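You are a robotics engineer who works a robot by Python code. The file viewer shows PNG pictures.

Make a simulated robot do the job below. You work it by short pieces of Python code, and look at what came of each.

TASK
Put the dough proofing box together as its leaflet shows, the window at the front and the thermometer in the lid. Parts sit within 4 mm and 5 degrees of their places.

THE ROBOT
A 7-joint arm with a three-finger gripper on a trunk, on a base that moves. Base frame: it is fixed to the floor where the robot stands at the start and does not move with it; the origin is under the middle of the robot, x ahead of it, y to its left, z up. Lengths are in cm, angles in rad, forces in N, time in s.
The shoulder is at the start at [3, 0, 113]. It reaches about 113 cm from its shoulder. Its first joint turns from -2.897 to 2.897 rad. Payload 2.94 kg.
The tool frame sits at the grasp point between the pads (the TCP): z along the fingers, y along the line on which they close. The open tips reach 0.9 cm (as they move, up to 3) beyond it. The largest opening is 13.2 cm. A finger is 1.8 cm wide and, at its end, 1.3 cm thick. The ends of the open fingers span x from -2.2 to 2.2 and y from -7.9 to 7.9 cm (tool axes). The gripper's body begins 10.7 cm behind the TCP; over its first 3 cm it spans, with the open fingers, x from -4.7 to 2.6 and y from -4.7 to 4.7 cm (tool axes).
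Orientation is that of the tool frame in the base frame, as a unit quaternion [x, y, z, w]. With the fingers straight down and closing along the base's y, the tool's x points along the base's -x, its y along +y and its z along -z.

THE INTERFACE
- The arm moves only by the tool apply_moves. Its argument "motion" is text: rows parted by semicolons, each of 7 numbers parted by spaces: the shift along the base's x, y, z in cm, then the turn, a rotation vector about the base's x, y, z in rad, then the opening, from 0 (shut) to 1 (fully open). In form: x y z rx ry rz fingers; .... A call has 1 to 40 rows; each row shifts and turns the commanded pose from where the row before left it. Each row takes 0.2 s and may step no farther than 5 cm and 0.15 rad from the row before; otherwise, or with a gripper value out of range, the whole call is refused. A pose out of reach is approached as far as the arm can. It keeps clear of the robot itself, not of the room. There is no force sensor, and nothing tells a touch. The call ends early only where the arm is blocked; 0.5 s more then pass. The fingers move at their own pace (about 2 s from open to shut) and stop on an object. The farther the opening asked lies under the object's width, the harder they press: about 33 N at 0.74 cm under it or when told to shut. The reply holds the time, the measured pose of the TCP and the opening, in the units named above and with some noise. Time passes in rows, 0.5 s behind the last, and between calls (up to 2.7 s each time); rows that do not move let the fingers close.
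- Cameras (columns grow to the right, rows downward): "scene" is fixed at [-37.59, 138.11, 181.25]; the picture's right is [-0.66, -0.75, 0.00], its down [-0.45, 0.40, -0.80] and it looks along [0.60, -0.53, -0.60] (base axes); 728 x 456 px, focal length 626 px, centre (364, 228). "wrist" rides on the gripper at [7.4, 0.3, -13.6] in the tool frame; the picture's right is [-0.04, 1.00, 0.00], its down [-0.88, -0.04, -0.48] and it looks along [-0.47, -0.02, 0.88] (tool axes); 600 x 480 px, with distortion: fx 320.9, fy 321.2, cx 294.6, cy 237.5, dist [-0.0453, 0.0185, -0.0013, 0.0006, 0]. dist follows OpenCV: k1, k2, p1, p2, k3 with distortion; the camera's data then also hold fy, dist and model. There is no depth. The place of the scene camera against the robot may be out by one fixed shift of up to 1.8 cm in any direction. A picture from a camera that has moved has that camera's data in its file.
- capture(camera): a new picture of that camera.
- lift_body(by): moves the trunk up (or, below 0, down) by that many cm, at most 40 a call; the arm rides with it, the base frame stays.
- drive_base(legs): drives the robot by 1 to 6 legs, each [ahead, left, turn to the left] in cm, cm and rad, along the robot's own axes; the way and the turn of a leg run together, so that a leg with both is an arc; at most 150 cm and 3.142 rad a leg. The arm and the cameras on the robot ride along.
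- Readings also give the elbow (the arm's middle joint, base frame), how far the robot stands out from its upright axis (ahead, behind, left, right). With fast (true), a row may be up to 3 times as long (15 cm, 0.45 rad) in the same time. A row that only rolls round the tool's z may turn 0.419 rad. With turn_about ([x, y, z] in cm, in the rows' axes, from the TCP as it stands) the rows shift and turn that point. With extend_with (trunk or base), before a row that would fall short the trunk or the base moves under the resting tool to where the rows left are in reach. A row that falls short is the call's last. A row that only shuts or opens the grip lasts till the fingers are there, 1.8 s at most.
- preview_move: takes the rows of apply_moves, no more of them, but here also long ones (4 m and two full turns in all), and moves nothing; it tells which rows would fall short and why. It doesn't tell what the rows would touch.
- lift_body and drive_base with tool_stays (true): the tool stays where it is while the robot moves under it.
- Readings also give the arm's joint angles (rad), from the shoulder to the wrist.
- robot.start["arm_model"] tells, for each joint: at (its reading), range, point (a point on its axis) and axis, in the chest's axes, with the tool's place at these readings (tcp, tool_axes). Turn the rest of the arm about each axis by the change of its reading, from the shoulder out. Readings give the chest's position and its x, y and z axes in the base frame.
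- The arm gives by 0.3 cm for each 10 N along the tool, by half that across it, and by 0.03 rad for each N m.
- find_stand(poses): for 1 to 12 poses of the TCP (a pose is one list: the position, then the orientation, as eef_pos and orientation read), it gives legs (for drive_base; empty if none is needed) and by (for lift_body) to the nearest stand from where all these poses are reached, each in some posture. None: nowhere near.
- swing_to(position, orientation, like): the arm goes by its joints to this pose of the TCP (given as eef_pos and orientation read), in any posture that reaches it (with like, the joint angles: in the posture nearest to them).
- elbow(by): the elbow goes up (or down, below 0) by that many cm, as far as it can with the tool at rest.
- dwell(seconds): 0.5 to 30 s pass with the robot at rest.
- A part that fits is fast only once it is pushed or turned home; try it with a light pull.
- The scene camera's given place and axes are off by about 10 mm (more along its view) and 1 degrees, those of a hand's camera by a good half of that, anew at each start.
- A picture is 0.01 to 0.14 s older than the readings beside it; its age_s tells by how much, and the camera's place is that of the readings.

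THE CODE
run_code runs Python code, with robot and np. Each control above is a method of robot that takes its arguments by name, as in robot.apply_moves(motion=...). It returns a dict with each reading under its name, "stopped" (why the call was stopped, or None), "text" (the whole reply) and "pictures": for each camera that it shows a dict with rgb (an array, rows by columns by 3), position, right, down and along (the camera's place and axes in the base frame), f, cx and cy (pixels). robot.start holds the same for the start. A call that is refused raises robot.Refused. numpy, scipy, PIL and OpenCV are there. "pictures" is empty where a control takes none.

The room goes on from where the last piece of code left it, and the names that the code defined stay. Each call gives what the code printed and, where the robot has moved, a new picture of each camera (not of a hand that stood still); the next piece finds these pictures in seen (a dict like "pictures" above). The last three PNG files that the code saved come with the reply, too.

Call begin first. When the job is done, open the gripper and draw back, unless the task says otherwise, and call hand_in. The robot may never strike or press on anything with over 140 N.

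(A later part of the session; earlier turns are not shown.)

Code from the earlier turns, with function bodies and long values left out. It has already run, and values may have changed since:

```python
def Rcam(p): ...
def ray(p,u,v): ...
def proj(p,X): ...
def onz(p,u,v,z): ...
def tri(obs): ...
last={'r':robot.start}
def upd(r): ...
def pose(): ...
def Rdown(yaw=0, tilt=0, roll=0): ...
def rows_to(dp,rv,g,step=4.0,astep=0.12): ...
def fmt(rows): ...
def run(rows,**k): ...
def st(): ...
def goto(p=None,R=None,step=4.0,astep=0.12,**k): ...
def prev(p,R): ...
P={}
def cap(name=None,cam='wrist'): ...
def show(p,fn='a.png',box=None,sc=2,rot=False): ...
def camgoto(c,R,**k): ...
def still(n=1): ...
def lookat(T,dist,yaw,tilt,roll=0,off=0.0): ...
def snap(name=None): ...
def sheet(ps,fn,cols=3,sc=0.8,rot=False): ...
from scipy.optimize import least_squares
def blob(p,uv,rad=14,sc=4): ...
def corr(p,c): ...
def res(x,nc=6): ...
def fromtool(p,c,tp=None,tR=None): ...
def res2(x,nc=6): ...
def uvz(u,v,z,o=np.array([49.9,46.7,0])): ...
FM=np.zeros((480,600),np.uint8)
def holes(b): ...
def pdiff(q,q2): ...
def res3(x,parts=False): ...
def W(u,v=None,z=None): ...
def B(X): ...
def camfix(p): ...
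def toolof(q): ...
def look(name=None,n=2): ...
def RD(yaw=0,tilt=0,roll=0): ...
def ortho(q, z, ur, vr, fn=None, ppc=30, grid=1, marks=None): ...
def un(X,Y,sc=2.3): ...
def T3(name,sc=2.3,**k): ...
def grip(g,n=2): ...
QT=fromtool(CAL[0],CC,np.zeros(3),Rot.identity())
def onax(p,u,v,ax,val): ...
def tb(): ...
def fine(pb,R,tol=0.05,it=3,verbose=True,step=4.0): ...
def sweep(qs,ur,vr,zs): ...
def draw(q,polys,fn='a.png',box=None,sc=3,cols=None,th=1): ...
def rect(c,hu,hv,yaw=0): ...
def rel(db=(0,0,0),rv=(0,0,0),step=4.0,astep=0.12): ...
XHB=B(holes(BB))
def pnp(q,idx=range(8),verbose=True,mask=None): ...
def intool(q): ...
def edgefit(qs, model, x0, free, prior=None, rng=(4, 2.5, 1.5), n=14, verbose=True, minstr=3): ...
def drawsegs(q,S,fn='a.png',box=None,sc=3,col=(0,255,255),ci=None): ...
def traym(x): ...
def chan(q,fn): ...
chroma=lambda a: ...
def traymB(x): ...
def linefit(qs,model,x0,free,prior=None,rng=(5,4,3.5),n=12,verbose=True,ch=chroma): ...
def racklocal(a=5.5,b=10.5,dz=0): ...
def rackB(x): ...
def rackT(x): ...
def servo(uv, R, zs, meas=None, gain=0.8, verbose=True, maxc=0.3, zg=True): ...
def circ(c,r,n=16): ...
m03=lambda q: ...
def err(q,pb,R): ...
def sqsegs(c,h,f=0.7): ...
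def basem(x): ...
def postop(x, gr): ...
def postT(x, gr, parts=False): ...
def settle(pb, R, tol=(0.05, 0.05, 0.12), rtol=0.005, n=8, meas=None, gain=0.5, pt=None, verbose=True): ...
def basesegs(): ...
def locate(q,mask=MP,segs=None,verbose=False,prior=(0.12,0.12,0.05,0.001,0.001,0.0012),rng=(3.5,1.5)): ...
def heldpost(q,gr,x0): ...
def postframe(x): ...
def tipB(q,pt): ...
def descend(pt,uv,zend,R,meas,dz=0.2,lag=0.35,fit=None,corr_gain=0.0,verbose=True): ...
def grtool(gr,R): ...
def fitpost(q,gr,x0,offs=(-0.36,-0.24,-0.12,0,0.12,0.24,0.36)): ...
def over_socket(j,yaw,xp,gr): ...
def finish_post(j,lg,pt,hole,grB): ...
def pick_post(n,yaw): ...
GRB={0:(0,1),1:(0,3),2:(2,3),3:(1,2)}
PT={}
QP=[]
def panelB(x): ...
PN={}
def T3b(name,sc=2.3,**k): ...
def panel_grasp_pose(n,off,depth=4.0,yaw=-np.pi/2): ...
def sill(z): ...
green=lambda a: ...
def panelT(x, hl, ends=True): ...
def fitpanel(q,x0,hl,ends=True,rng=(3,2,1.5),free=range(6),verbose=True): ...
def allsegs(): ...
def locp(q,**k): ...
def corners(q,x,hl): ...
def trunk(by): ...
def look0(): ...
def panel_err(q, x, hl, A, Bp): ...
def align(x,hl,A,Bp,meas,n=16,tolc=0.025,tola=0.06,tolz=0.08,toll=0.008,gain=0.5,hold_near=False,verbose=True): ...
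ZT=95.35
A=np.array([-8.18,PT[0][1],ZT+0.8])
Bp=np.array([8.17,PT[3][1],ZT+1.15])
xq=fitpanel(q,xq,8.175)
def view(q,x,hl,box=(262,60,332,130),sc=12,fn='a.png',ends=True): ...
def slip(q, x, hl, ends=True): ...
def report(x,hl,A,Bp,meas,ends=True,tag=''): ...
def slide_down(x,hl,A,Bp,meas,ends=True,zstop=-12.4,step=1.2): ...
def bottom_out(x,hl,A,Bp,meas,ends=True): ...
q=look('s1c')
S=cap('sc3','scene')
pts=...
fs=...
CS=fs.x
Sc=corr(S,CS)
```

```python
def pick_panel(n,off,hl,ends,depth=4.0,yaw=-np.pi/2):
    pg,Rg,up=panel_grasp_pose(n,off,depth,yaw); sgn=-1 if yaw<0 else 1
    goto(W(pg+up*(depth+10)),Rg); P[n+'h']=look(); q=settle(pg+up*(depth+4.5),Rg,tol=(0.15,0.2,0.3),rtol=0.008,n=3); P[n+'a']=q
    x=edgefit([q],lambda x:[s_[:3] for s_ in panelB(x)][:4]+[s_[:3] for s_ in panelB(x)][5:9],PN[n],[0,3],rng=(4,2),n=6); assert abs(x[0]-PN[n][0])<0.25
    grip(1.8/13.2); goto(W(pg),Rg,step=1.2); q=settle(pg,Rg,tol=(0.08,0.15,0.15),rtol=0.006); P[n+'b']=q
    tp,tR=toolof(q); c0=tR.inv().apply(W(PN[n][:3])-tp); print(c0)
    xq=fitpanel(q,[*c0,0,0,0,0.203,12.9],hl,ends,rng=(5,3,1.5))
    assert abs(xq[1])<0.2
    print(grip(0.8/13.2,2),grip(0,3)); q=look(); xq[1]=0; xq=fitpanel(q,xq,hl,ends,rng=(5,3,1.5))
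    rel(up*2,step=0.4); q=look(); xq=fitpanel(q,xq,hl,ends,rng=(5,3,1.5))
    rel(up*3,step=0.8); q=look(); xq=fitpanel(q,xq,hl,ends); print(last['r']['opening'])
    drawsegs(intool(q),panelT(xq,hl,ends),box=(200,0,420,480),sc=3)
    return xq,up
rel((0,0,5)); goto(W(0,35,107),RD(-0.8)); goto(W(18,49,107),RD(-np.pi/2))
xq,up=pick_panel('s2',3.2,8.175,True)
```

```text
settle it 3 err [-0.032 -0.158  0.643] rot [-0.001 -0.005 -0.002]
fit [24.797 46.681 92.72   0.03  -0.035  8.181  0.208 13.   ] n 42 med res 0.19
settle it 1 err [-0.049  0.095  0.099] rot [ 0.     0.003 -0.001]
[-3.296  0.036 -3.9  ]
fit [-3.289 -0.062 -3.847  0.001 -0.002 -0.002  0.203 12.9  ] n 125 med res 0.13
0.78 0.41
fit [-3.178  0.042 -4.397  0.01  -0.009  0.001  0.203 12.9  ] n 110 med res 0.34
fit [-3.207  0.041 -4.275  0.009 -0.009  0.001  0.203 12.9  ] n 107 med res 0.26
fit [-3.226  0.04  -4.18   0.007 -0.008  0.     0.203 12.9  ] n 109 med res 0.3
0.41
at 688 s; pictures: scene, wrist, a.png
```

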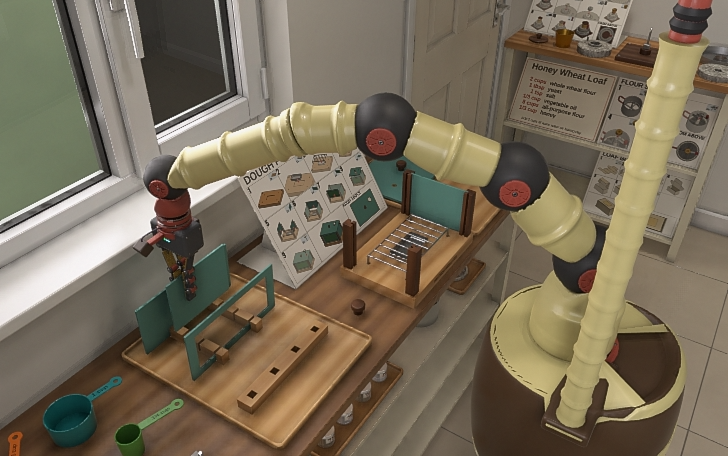

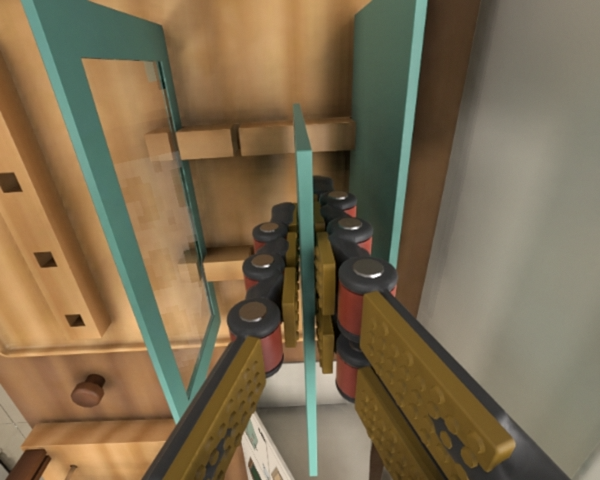

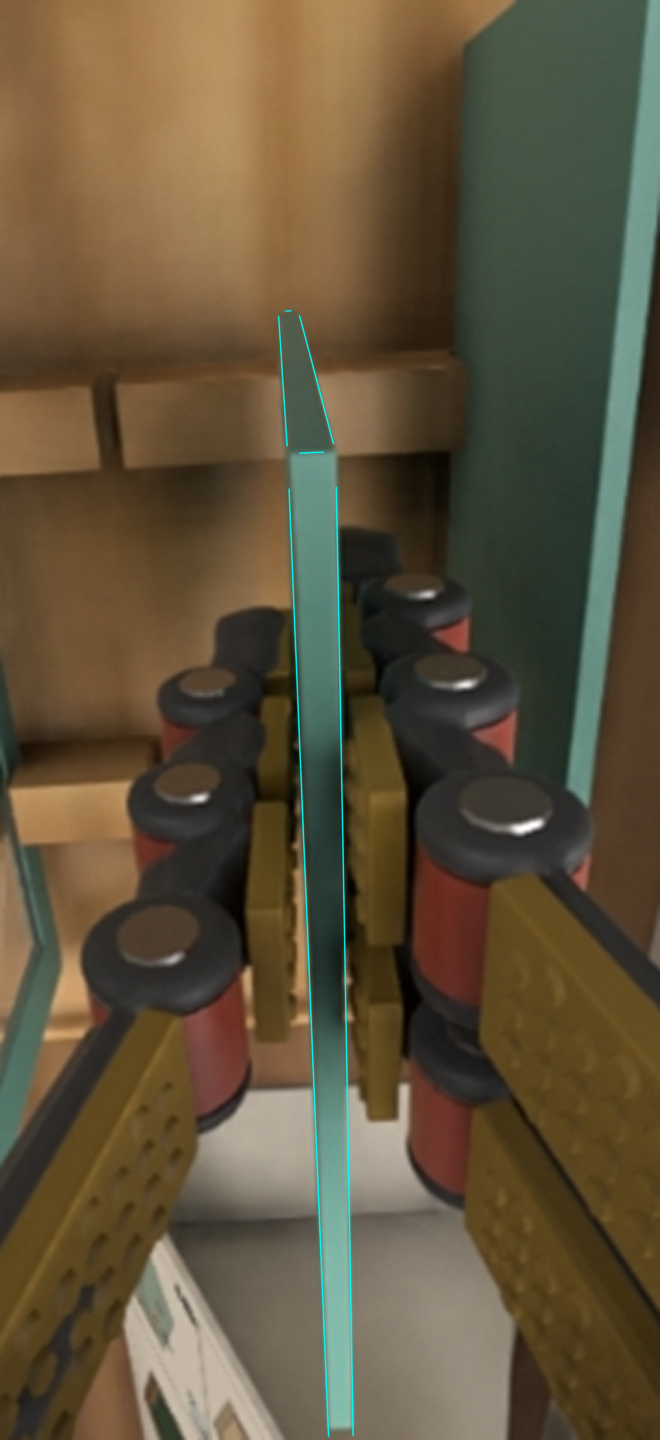

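```python
def intool(q):
    t=dict(QT); t['rgb']=np.pad(q['rgb'],((0,10),(0,0),(0,0)),mode='edge'); return t
q=look(); xq=fitpanel(q,[-3.29,0.04,-3.87,0.007,0,0,0.203,12.9],8.175,rng=(4,2,1.5))
rel(up*12,step=2); goto(W(5,48,108),RD(-np.pi/2),step=3); goto(W(-2,35,109),RD(0),step=3,astep=0.1); goto(W(-3.3,13.84,109),RD(0),step=3)
goto(W(-3.3,13.84,107.0),RD(0)); q=locp(look(),verbose=True); xq=fitpanel(q,xq,8.175); xq=fitpanel(q,xq,8.175)
view(q,xq,8.175,box=(0,0,600,480),sc=2.4);
```

```text
fit [-3.281  0.045 -3.917  0.007 -0.006  0.     0.203 12.9  ] n 121 med res 0.23
fit [ 0.062  0.046  0.07   0.    -0.     0.   ] n 199 med res 0.16
fit [-3.307  0.025 -3.946  0.003 -0.005  0.     0.203 12.9  ] n 119 med res 0.22
fit [-3.306  0.025 -3.946  0.003 -0.005  0.     0.203 12.9  ] n 119 med res 0.22
at 700 s; pictures: scene, wrist, a.png
```

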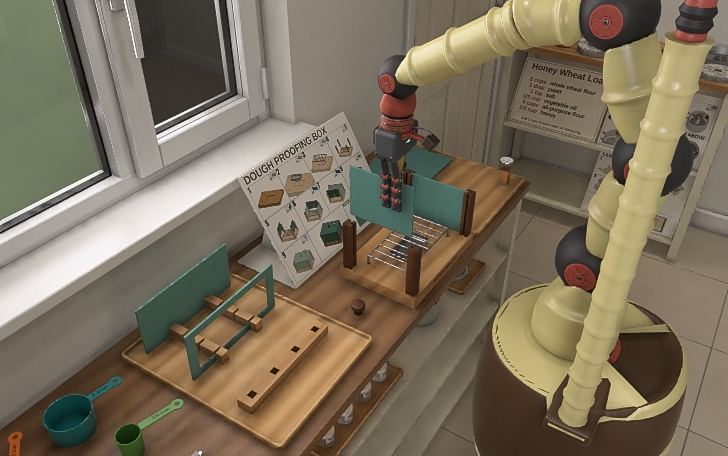

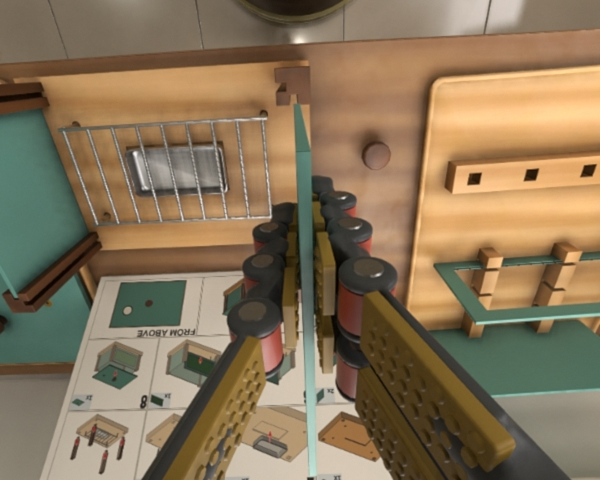

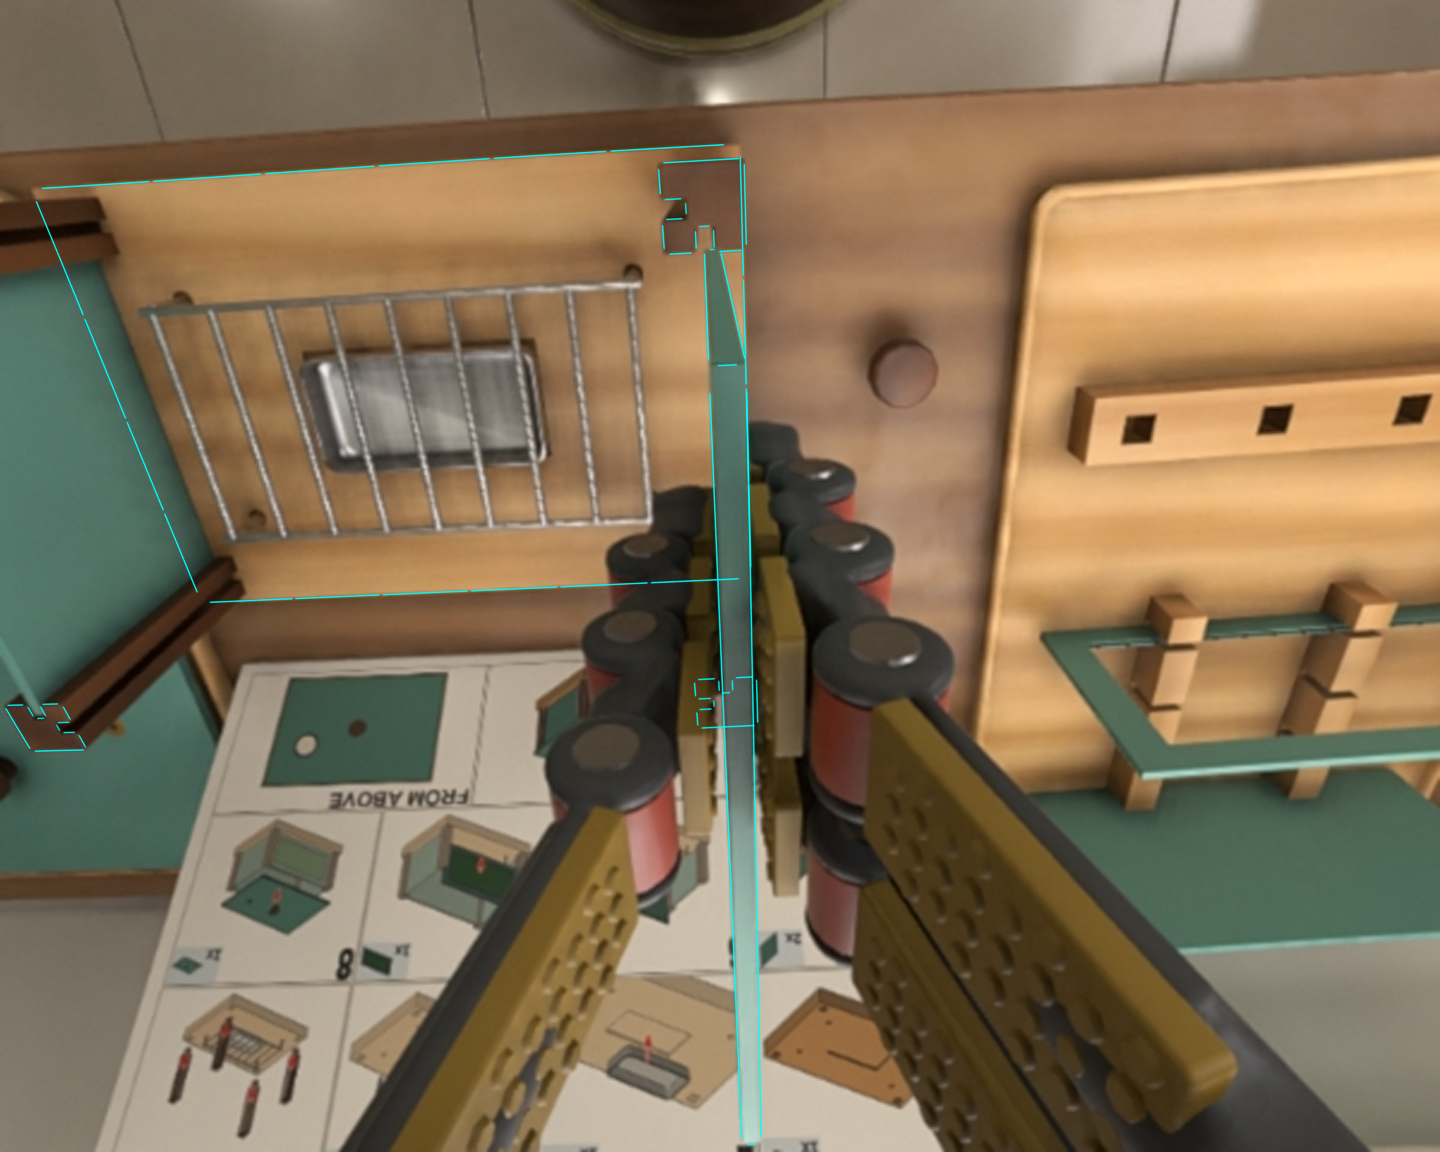

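```python
def enter(x,hl,A,Bp,meas,ends=True,tilt=0.35):
    A=np.array([A[0],A[1],ZT+0.8]);Bp=np.array([Bp[0],Bp[1],ZT+0.8+tilt])
    q,ok=align(x,hl,A,Bp,meas,n=6,tolc=0.07,tolz=0.12,gain=0.4)
    print('slip',slip(q,x,hl,ends))
    A[2]=ZT+0.22; Bp[2]=ZT+0.22+tilt
    q,ok=align(x,hl,A,Bp,meas,n=24,gain=0.35,tolc=0.033,tola=0.07,tolz=0.1)
    if not ok: return q,False
    e0,e1,*_=panel_err(q,x,hl,A,Bp); trunk(-(0.22+e0[2]+0.17)); q,s_,e0,e1=report(x,hl,A,Bp,meas,ends,'1st')
    if e0[2]>-0.08 or abs(s_[2])>0.006: print('first corner blocked?'); return q,False
    if abs(e1[1])>0.05: print('second corner off'); return q,False
    trunk(-(e1[2]+0.3)); q,s_,e0,e1=report(x,hl,A,Bp,meas,ends,'2nd')
    if e1[2]>-0.2 or abs(s_[2])>0.006: print('second corner blocked?'); return q,False
    z1=e1[2]; trunk(-0.45); q,s_,e0,e1=report(x,hl,A,Bp,meas,ends,'3rd')
    return q,(e1[2]<z1-0.3 and abs(s_[2])<0.007)
A=np.array([-8.156,PT[1][1]]); Bp=np.array([8.194,PT[2][1]])
q,ok=enter(xq,8.175,A,Bp,locp); print(ok); view(q,xq,8.175);
```

```text
align 6 near [ 0.038 -0.11   0.054] far [ 0.035 -0.04   0.012] lean 0.0029
slip [ 0.009 -0.004  0.004  0.   ]
align 24 near [-0.075  0.022  0.055] far [-0.078  0.094  0.005] lean 0.0008
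False
at 731 s; pictures: scene, wrist, a.png
```

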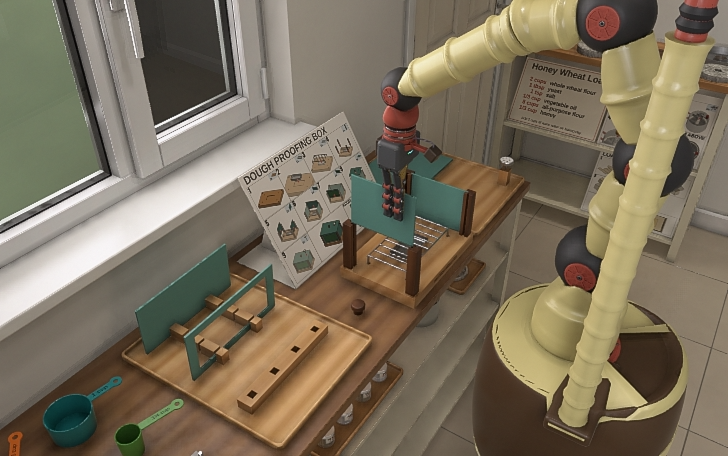

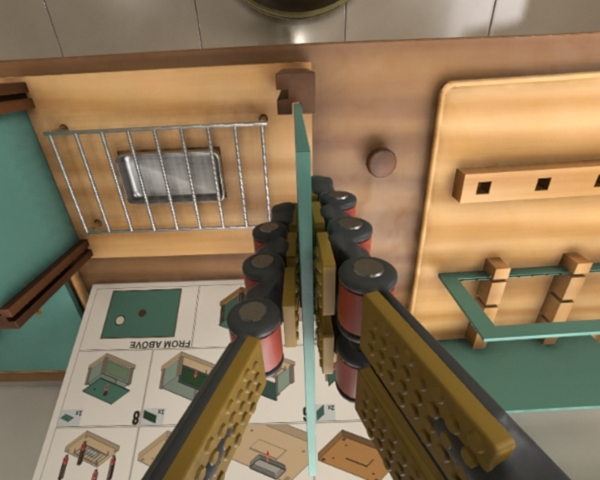

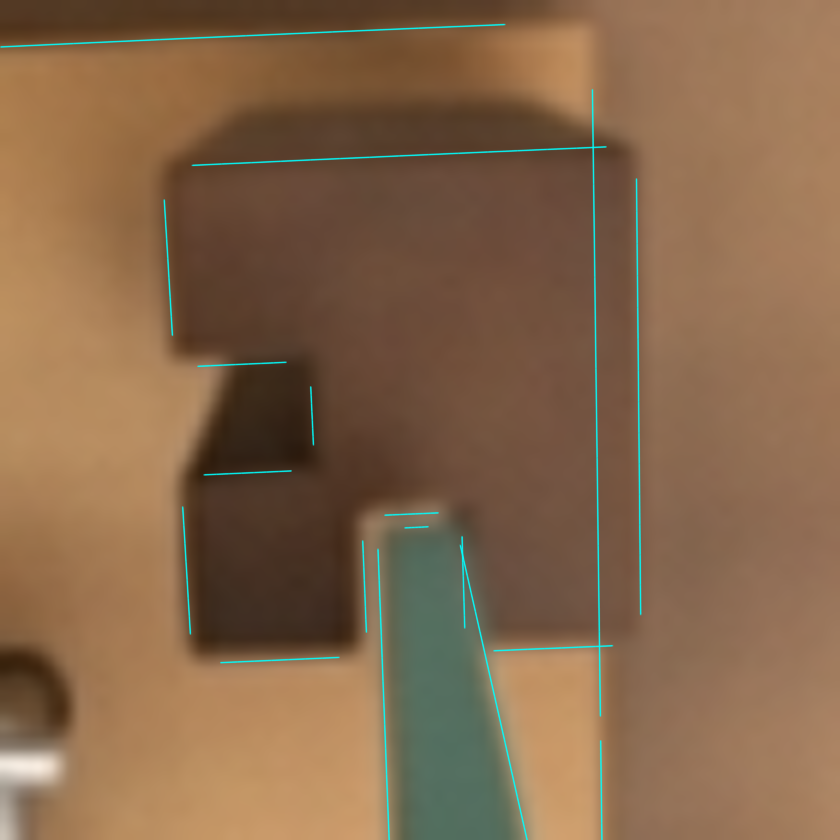

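```python
A3=np.array([*A,ZT+0.22]);B3=np.array([*Bp,ZT+0.57])
for rv in(-0.002,-0.002,-0.002,-0.002,0.002,0.002,0.002,0.002,-0.002,-0.002):
    rel((0,0,0),(0,0,rv)); q=locp(look()); e0,e1,lean,F,c=panel_err(q,xq,8.175,A3,B3); print(rv,e0,e1,'yaw %.4f'%((e1[1]-e0[1])/16.35),last['r']['joint angles'])
```

```text
-0.002 [-0.075  0.024  0.056] [-0.077  0.095  0.006] yaw 0.0043 [0.082, -0.204, 0.499, 1.901, 0.003, 0.93, -0.068]
-0.002 [-0.05   0.043  0.001] [-0.053  0.109 -0.049] yaw 0.0040 [0.082, -0.204, 0.501, 1.901, 0.003, 0.929, -0.068]
-0.002 [0.006 0.127 0.026] [ 0.004  0.048 -0.058] yaw -0.0048 [0.08, -0.202, 0.499, 1.899, 0.003, 0.932, -0.056]
-0.002 [-0.     0.125  0.025] [-0.003  0.047 -0.058] yaw -0.0048 [0.08, -0.202, 0.499, 1.899, 0.003, 0.932, -0.056]
0.002 [0.002 0.126 0.027] [-0.001  0.048 -0.056] yaw -0.0047 [0.08, -0.202, 0.499, 1.899, 0.003, 0.932, -0.056]
0.002 [0.    0.125 0.025] [-0.002  0.049 -0.058] yaw -0.0046 [0.08, -0.202, 0.499, 1.899, 0.003, 0.932, -0.056]
0.002 [-0.049  0.027  0.053] [-0.051 -0.044 -0.03 ] yaw -0.0044 [0.082, -0.202, 0.499, 1.899, 0.003, 0.932, -0.059]
0.002 [-0.013 -0.062  0.031] [-0.018  0.003  0.055] yaw 0.0040 [0.087, -0.206, 0.501, 1.902, 0.009, 0.925, -0.075]
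-0.002 [-0.009 -0.032  0.066] [-0.014  0.036  0.094] yaw 0.0042 [0.087, -0.206, 0.499, 1.902, 0.009, 0.927, -0.075]
-0.002 [-0.054 -0.006  0.05 ] [-0.058 -0.083  0.051] yaw -0.0047 [0.087, -0.206, 0.501, 1.902, 0.007, 0.927, -0.066]
at 741 s; pictures: scene, wrist
```

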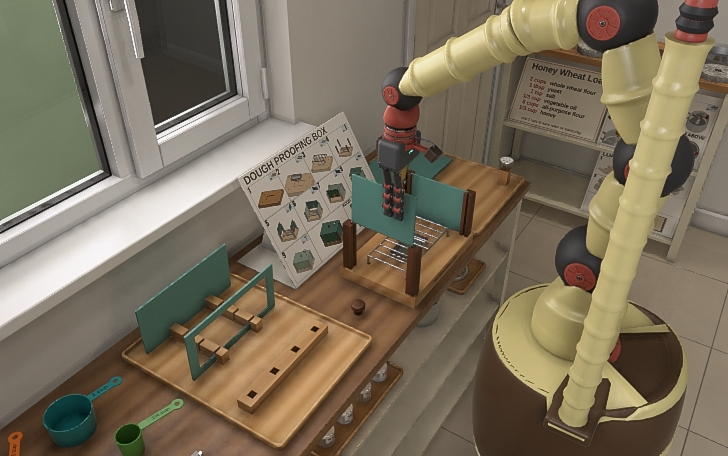

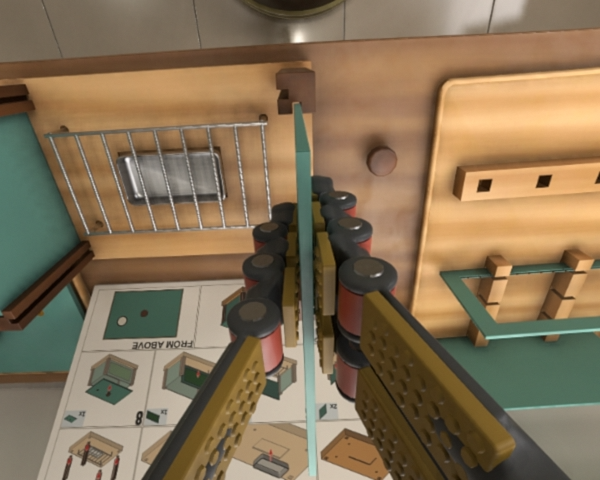

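```python
def align(x,hl,A,Bp,meas,which=0,n=16,tolc=0.03,tola=0.07,tolz=0.1,gain=0.5,rot=True,verbose=True):
    A=np.array(A,float);Bp=np.array(Bp,float)
    for i in range(n+1):
        q=meas(look()); e0,e1,lean,F,c=panel_err(q,x,hl,A,Bp); e=(e0,e1)[which]
        yaw=-(e1[1]-e0[1])/(2*hl); pit=(e1[2]-e0[2])/(2*hl); rol=lean
        rv=np.array([rol*(abs(rol)>0.0075),pit*(abs(pit)>0.0075),yaw*(abs(yaw)>0.0055)])*rot
        ok=abs(e[1])<tolc and abs(e[0])<tola and abs(e[2])<tolz and not rv.any()
        if verbose and (ok or i==n or verbose>1): print('align',i,'near',e0,'far',e1,'lean %.4f'%lean)
        if ok or i==n: break
        g=0.9 if np.abs(rv).max()>0.012 or np.abs(e).max()>0.25 else gain
        rv=rv@F*g; dp=-e@F*g+np.cross(rv,B(toolof(q)[0])-c[which])
        rel(dp,rv,step=0.5,astep=0.02)
    return q,ok
def enter(x,hl,A,Bp,meas,ends=True,tilt=0.6,first=0):
    h=np.array([0,tilt]) if first==0 else np.array([tilt,0])
    T=lambda z:(np.array([A[0],A[1],ZT+z+h[0]]),np.array([Bp[0],Bp[1],ZT+z+h[1]]))
    q,ok=align(x,hl,*T(0.7),meas,first,n=6,tolc=0.08,tola=0.12,tolz=0.15)
    print('slip',slip(q,x,hl,ends))
    q,ok=align(x,hl,*T(0.22),meas,first,n=20)
    if not ok: return q,False
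    e=panel_err(q,x,hl,*T(0))[first]; trunk(-(e[2]+0.27)); q,s_,*E=report(x,hl,A,Bp,meas,ends,'1st')
    if E[first][2]>-0.15 or abs(s_[2])>0.006: print('first corner blocked?'); return q,False
    o=1-first
    if abs(E[o][1])>0.03 or abs(E[o][0])>0.08:
        zo=E[o][2]; TT=T(zo-tilt); q,ok=align(x,hl,*TT,meas,o,n=12,rot=False,tolz=0.12)
        if not ok: return q,False
        E=panel_err(q,x,hl,np.array([*A[:2],ZT]),np.array([*Bp[:2],ZT]))
    trunk(-(E[o][2]+0.27)); q,s_,*E=report(x,hl,A,Bp,meas,ends,'2nd')
    if E[o][2]>-0.17 or abs(s_[2])>0.006: print('second corner blocked?'); return q,False
    z1=E[o][2]; trunk(-0.45); q,s_,*E=report(x,hl,A,Bp,meas,ends,'3rd')
    return q,(E[o][2]<z1-0.3 and abs(s_[2])<0.007)
rel((0,0,0.5)); q=locp(look()); xq=fitpanel(q,xq,8.175,free=[0,1,3,4,5]); 
q,ok=enter(xq,8.175,A,Bp,locp); print(ok); view(q,xq,8.175);
```

```text
fit [-3.305  0.017 -3.946  0.001 -0.003 -0.     0.203 12.9  ] n 115 med res 0.27
align 1 near [ 0.057  0.031 -0.021] far [ 0.05  -0.043 -0.137] lean 0.0011
slip [ 0.007 -0.005  0.002  0.001]
align 3 near [-0.032  0.028  0.068] far [-0.039 -0.049 -0.052] lean 0.0010
1st near [ 0.019  0.055 -0.297] far [ 0.012 -0.012  0.188] lean 0.0006 slip x,y,pitch,yaw [ 0.008 -0.005  0.002  0.001]
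2nd near [ 0.019 -0.022 -0.691] far [ 0.012 -0.096 -0.208] lean 0.0002 slip x,y,pitch,yaw [ 0.007 -0.006  0.002  0.001]
3rd near [ 0.012  0.02  -1.156] far [ 0.005 -0.046 -0.685] lean 0.0010 slip x,y,pitch,yaw [ 0.007 -0.007  0.002  0.001]
True
at 749 s; pictures: scene, wrist, a.png
```

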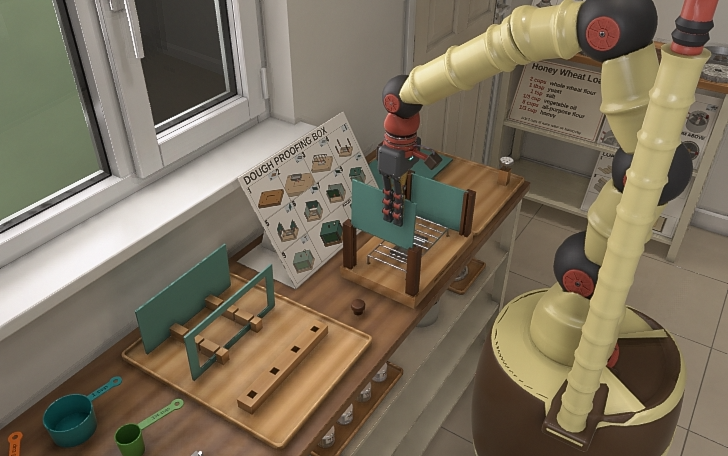

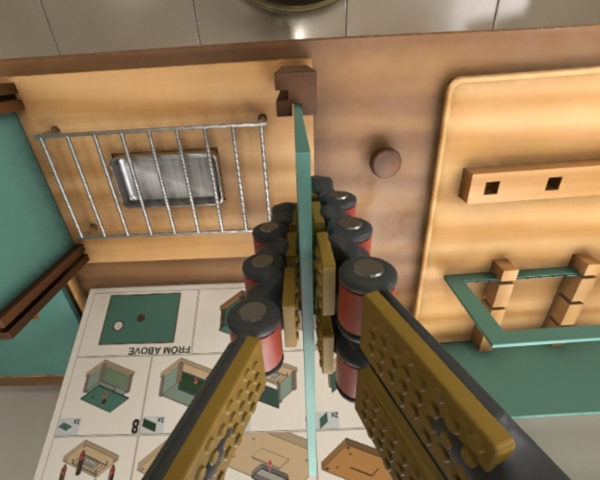

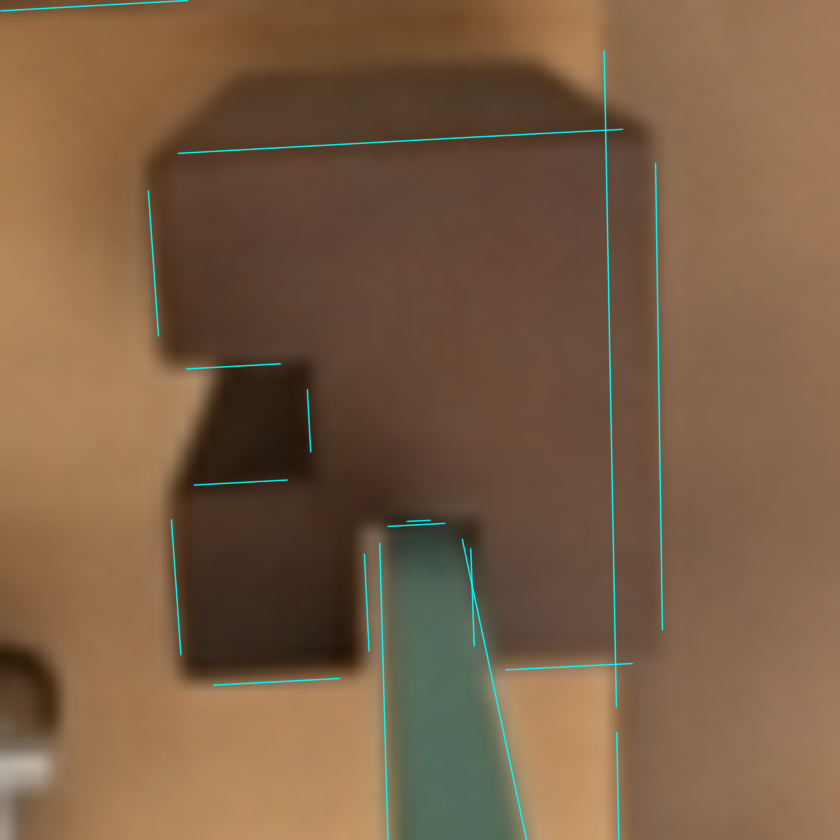

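```python
def slide_down(x,hl,A,Bp,meas,ends=True,zstop=-12.5,step=1.2):
    A0=np.array([A[0],A[1],ZT]);B0=np.array([Bp[0],Bp[1],ZT])
    q=meas(look(n=1)); e0,e1,lean,F,c=panel_err(q,x,hl,A0,B0); zc=(e0[2]+e1[2])/2; k=0
    while zc>zstop+0.01:
        d=min(0.5 if k<2 else step,zc-zstop); k+=1
        pit=(e1[2]-e0[2])/(2*hl); yaw=-(e1[1]-e0[1])/(2*hl)
        rv=np.array([lean*0.6*(abs(lean)>0.0055),pit*(0.8 if abs(pit)>0.012 else 0.6)*(abs(pit)>0.0055),yaw*0.6*(abs(yaw)>0.0055)])@F
        em=(e0+e1)/2; dp=np.array([-em[0]*0.35,-em[1]*0.35,-d])@F
        dp=dp+np.cross(rv,B(toolof(q)[0])-(c[0]+c[1])/2)
        r=rel(dp,rv,step=0.4,astep=0.01); zc-=d
        q=meas(look(n=1)); e0,e1,lean,F,c=panel_err(q,x,hl,A0,B0); s_=slip(q,x,hl,ends); lag=(e0[2]+e1[2])/2-zc
        print('cmd %.2f'%zc,'near',e0,'far',e1,'lean %.4f'%lean,'slip',s_)
        if lag>0.35 or abs(s_[2])>0.015 or abs(s_[0])>0.15 or r.get('stopped'): print('HALT lag',lag); return q,False
    return q,True
q,ok=slide_down(xq,8.175,A,Bp,locp)
if ok:
    q=bottom_out(xq,8.175,A,Bp,locp)
    grip(2.2/13.2,3); q=look('s2c'); show(q,'a.png',box=(200,40,420,480),sc=3); rel((0,0,10),step=1.5)
```

```text
cmd -1.43 near [ 0.045  0.05  -1.493] far [ 0.045 -0.013 -1.363] lean -0.0017 slip [ 0.007 -0.007  0.002  0.001]
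cmd -1.93 near [-0.038  0.042 -1.969] far [-0.039 -0.006 -1.818] lean -0.0030 slip [ 0.007 -0.009  0.002  0.001]
cmd -3.13 near [ 0.045 -0.057 -3.164] far [ 0.045 -0.12  -3.192] lean 0.0035 slip [ 0.007 -0.014  0.002  0.002]
cmd -4.33 near [-0.051 -0.047 -4.233] far [-0.051 -0.108 -4.25 ] lean 0.0034 slip [ 0.008 -0.017  0.003  0.002]
cmd -5.53 near [-0.     0.02  -5.512] far [-0.    -0.041 -5.528] lean 0.0032 slip [ 0.003 -0.016 -0.001  0.003]
cmd -6.73 near [-0.064  0.037 -6.658] far [-0.064 -0.014 -6.656] lean 0.0021 slip [-0.006 -0.015 -0.005  0.002]
cmd -7.93 near [ 0.021  0.008 -7.882] far [ 0.021 -0.054 -7.898] lean 0.0033 slip [ 0.008 -0.013  0.002  0.002]
cmd -9.13 near [-0.034  0.146 -9.03 ] far [-0.034  0.089 -9.061] lean 0.0031 slip [ 0.009 -0.01   0.003  0.001]
cmd -10.33 near [  0.054  -0.004 -10.285] far [  0.054  -0.066 -10.321] lean 0.0039 slip [ 0.01  -0.012  0.002  0.002]
cmd -11.53 near [ -0.068  -0.053 -11.562] far [ -0.068  -0.117 -11.594] lean 0.0040 slip [ 0.013 -0.01   0.002  0.001]
cmd -12.50 near [  0.103  -0.062 -12.535] far [  0.103  -0.122 -12.566] lean 0.0039 slip [ 0.029 -0.012  0.001  0.002]
start near [  0.103  -0.061 -12.534] far [  0.103  -0.121 -12.566] lean 0.0039 slip x,y,pitch,yaw [ 0.029 -0.012  0.001  0.002]
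cmd -12.75 near [  0.108  -0.031 -12.721] far [  0.107  -0.092 -12.749] lean 0.0044 slip x,y,pitch,yaw [ 0.031 -0.012  0.001  0.002]
cmd -12.95 near [  0.118  -0.02  -12.877] far [  0.118  -0.083 -12.911] lean 0.0047 slip x,y,pitch,yaw [ 0.035 -0.012  0.001  0.002]
cmd -13.15 near [  0.122  -0.057 -12.947] far [  0.122  -0.125 -12.954] lean 0.0073 slip x,y,pitch,yaw [0.033 0.006 0.001 0.002]
cmd -13.35 near [  0.119   0.087 -12.943] far [  0.119   0.025 -12.945] lean 0.0073 slip x,y,pitch,yaw [0.031 0.037 0.001 0.002]
at 771 s; pictures: scene, wrist, a.png
```

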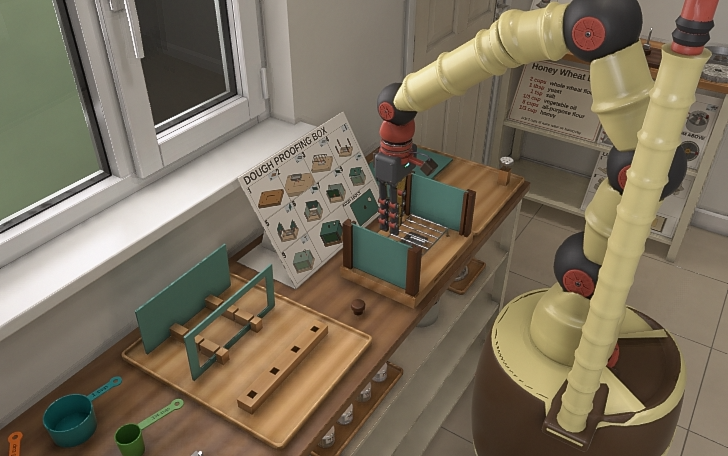

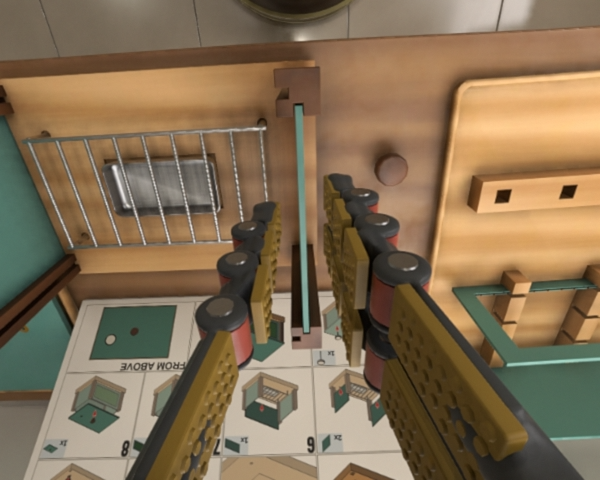

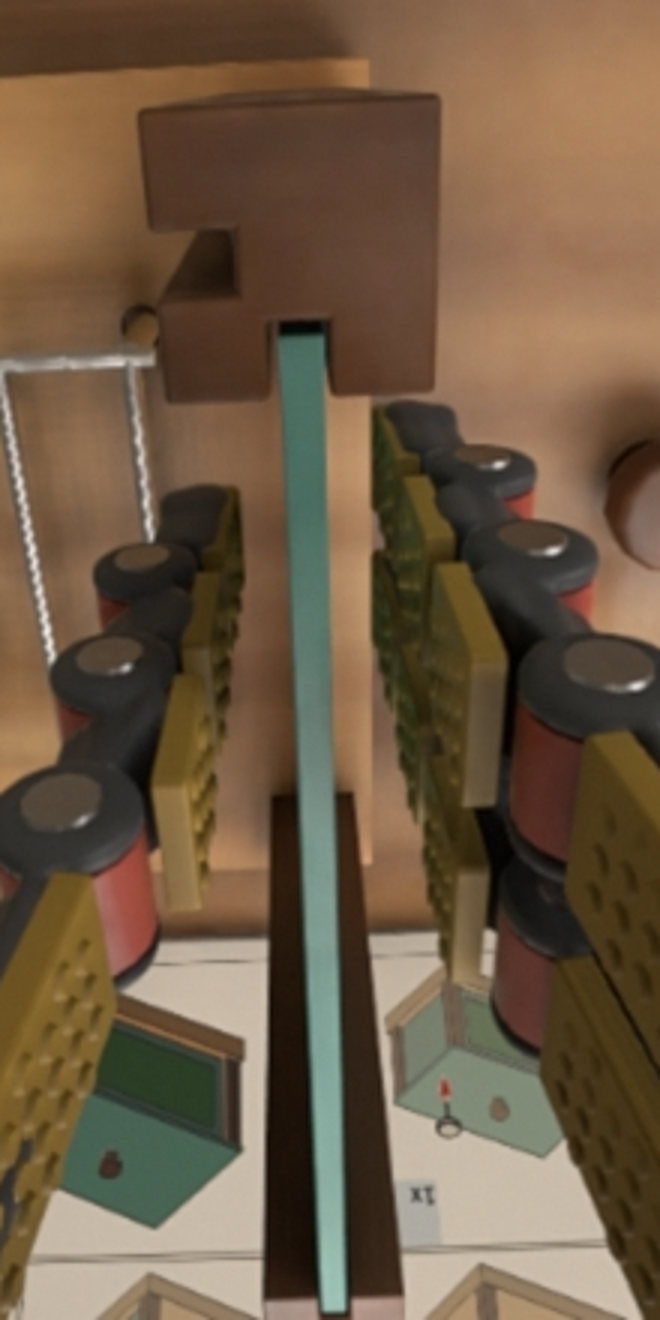

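```python
print(last['r']['trunk travel left (down, up)']); trunk(6); grip(1.0)
def survey(views):
    QV=[]
    for pb,R in views:
        goto(W(pb),R); QV.append(dict(locate(look(),mask=FM,segs=basesegs()[:6]+basesegs()[10:16]+allsegs()[20:]),mask=FM)); print(QV[-1]['dx'])
    return QV
QV=survey([((-3,0,108),RD(0,-0.4)),((2,0,108),RD(0,-0.45)),((-10,0,108),RD(0,-0.1)),((0,-3,108),RD(np.pi/2,-0.3)),((0,-9,106),RD(np.pi/2,-0.1)),((-2,0,108),RD(0,-0.3)),((0,3,108),RD(-np.pi/2,-0.3)),((0,9,106),RD(-np.pi/2,-0.1))])
def postop2(x,j):
    # leave out the edges of grooves that already hold a panel
    return postop([*x[:4],1.19,0.26,0.695],GRB[j])
PT0={j:PT[j].copy() for j in PT}
for j in range(4):
    PT[j]=edgefit(QV,lambda x:postop2(x,j),PT[j],[0,1,2,3],rng=(2.5,1.5),n=5); print('   moved',(PT[j]-PT0[j])[:4])
drawsegs(QV[1],allsegs(),sc=2.6);
```

```text
[-15.3, 38.7]
[ 0.04   0.084  0.089 -0.001 -0.     0.   ]
[-0.04   0.102 -0.057 -0.004 -0.001  0.   ]
[-0.043 -0.014  0.021  0.     0.001 -0.002]
[-0.037  0.102  0.003 -0.002 -0.002  0.001]
[-0.028  0.103  0.106 -0.003 -0.    -0.   ]
[ 0.039  0.011 -0.062 -0.001 -0.    -0.001]
[-0.018 -0.052  0.025  0.001  0.001 -0.003]
[ 0.029 -0.118  0.109  0.003  0.002 -0.   ]
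fit [ -8.806 -13.749  95.34    0.008   1.199   0.264   0.707] n 522 med res 0.2
   moved [-0.021 -0.005 -0.01   0.01 ]
fit [-8.766 13.817 95.364 -0.006  1.185  0.257  0.686] n 459 med res 0.18
   moved [-0.004 -0.011  0.012 -0.008]
fit [ 8.827 13.835 95.322  0.008  1.18   0.259  0.679] n 414 med res 0.21
   moved [ 0.027 -0.011 -0.021  0.003]
fit [  8.789 -13.742  95.363  -0.018   1.19    0.261   0.702] n 489 med res 0.2
   moved [ 0.015  0.027 -0.001 -0.008]
at 799 s; pictures: scene, wrist, a.png
```

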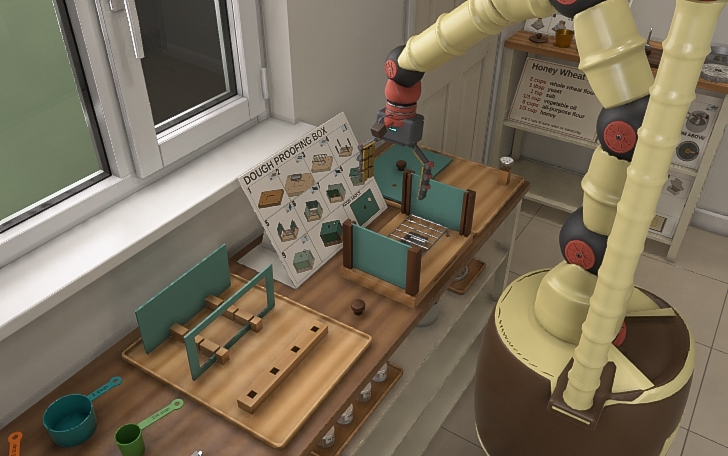

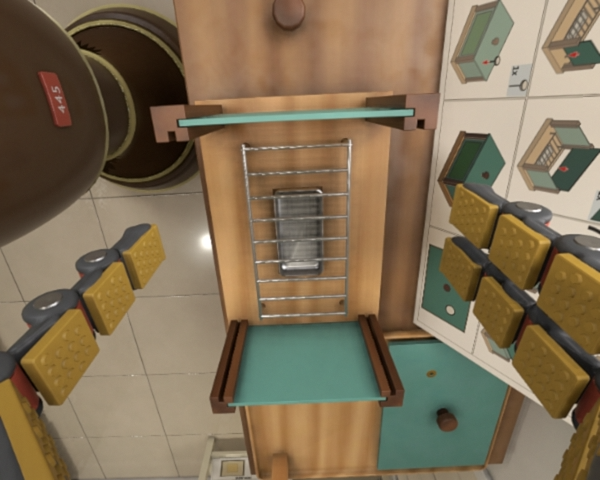

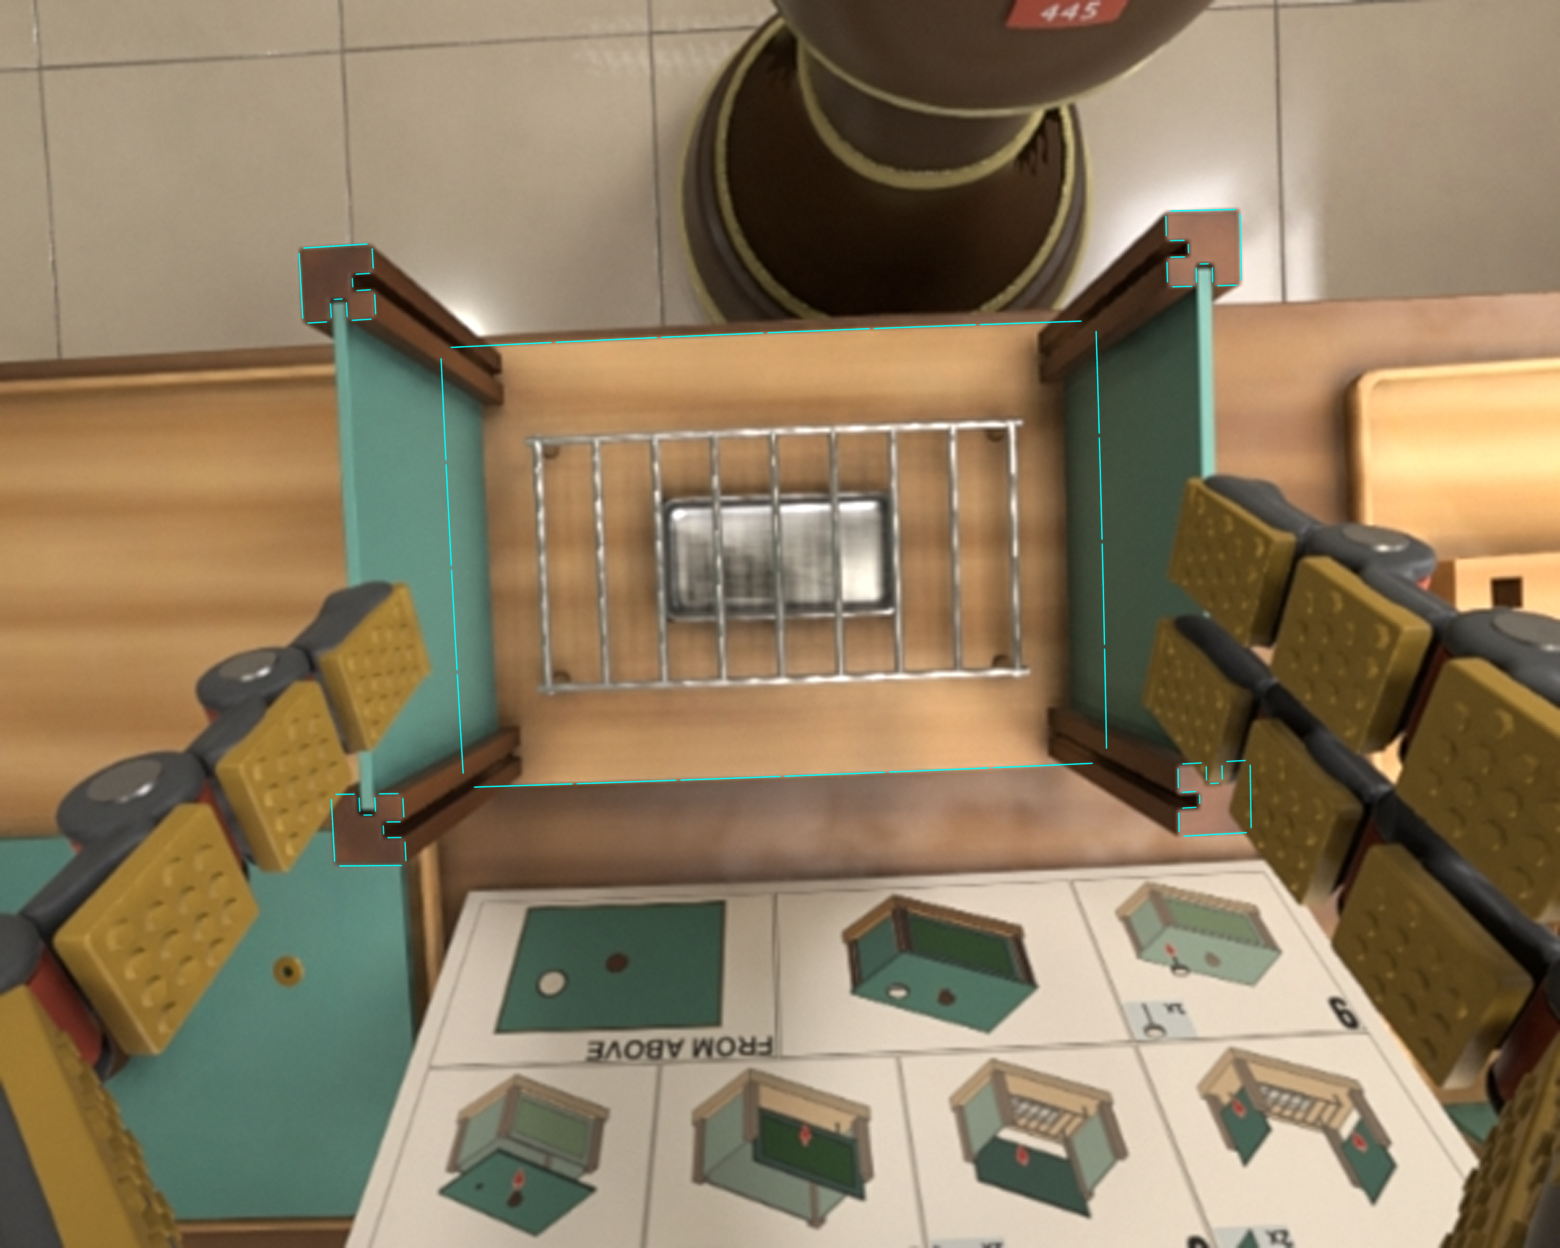

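```python
trunk(5); grip(2.2/13.2)
pg,Rg,up=panel_grasp_pose('back',7.0); print(pg)
goto(W(5,35,112),RD(-np.pi/2)); goto(W(22,53,112),RD(-np.pi/2)); q1=look('sl1'); prev(W(pg),Rg)
goto(W(pg+up*18),Rg); q2=look('sl2'); st()
sheet([q1,q2],'a.png',2,1.5)
```

```text
[29.203 53.782 88.703]
every row is in reach
t 809.5 pos [63.61, 105.82, 106.48] q [0.599, 0.801, 0.012, 0.009] open 2.25 J [-0.447, 0.984, 0.106, 0.693, -0.012, 1.325, 2.016]
at 810 s; pictures: scene, wrist, a.png
```

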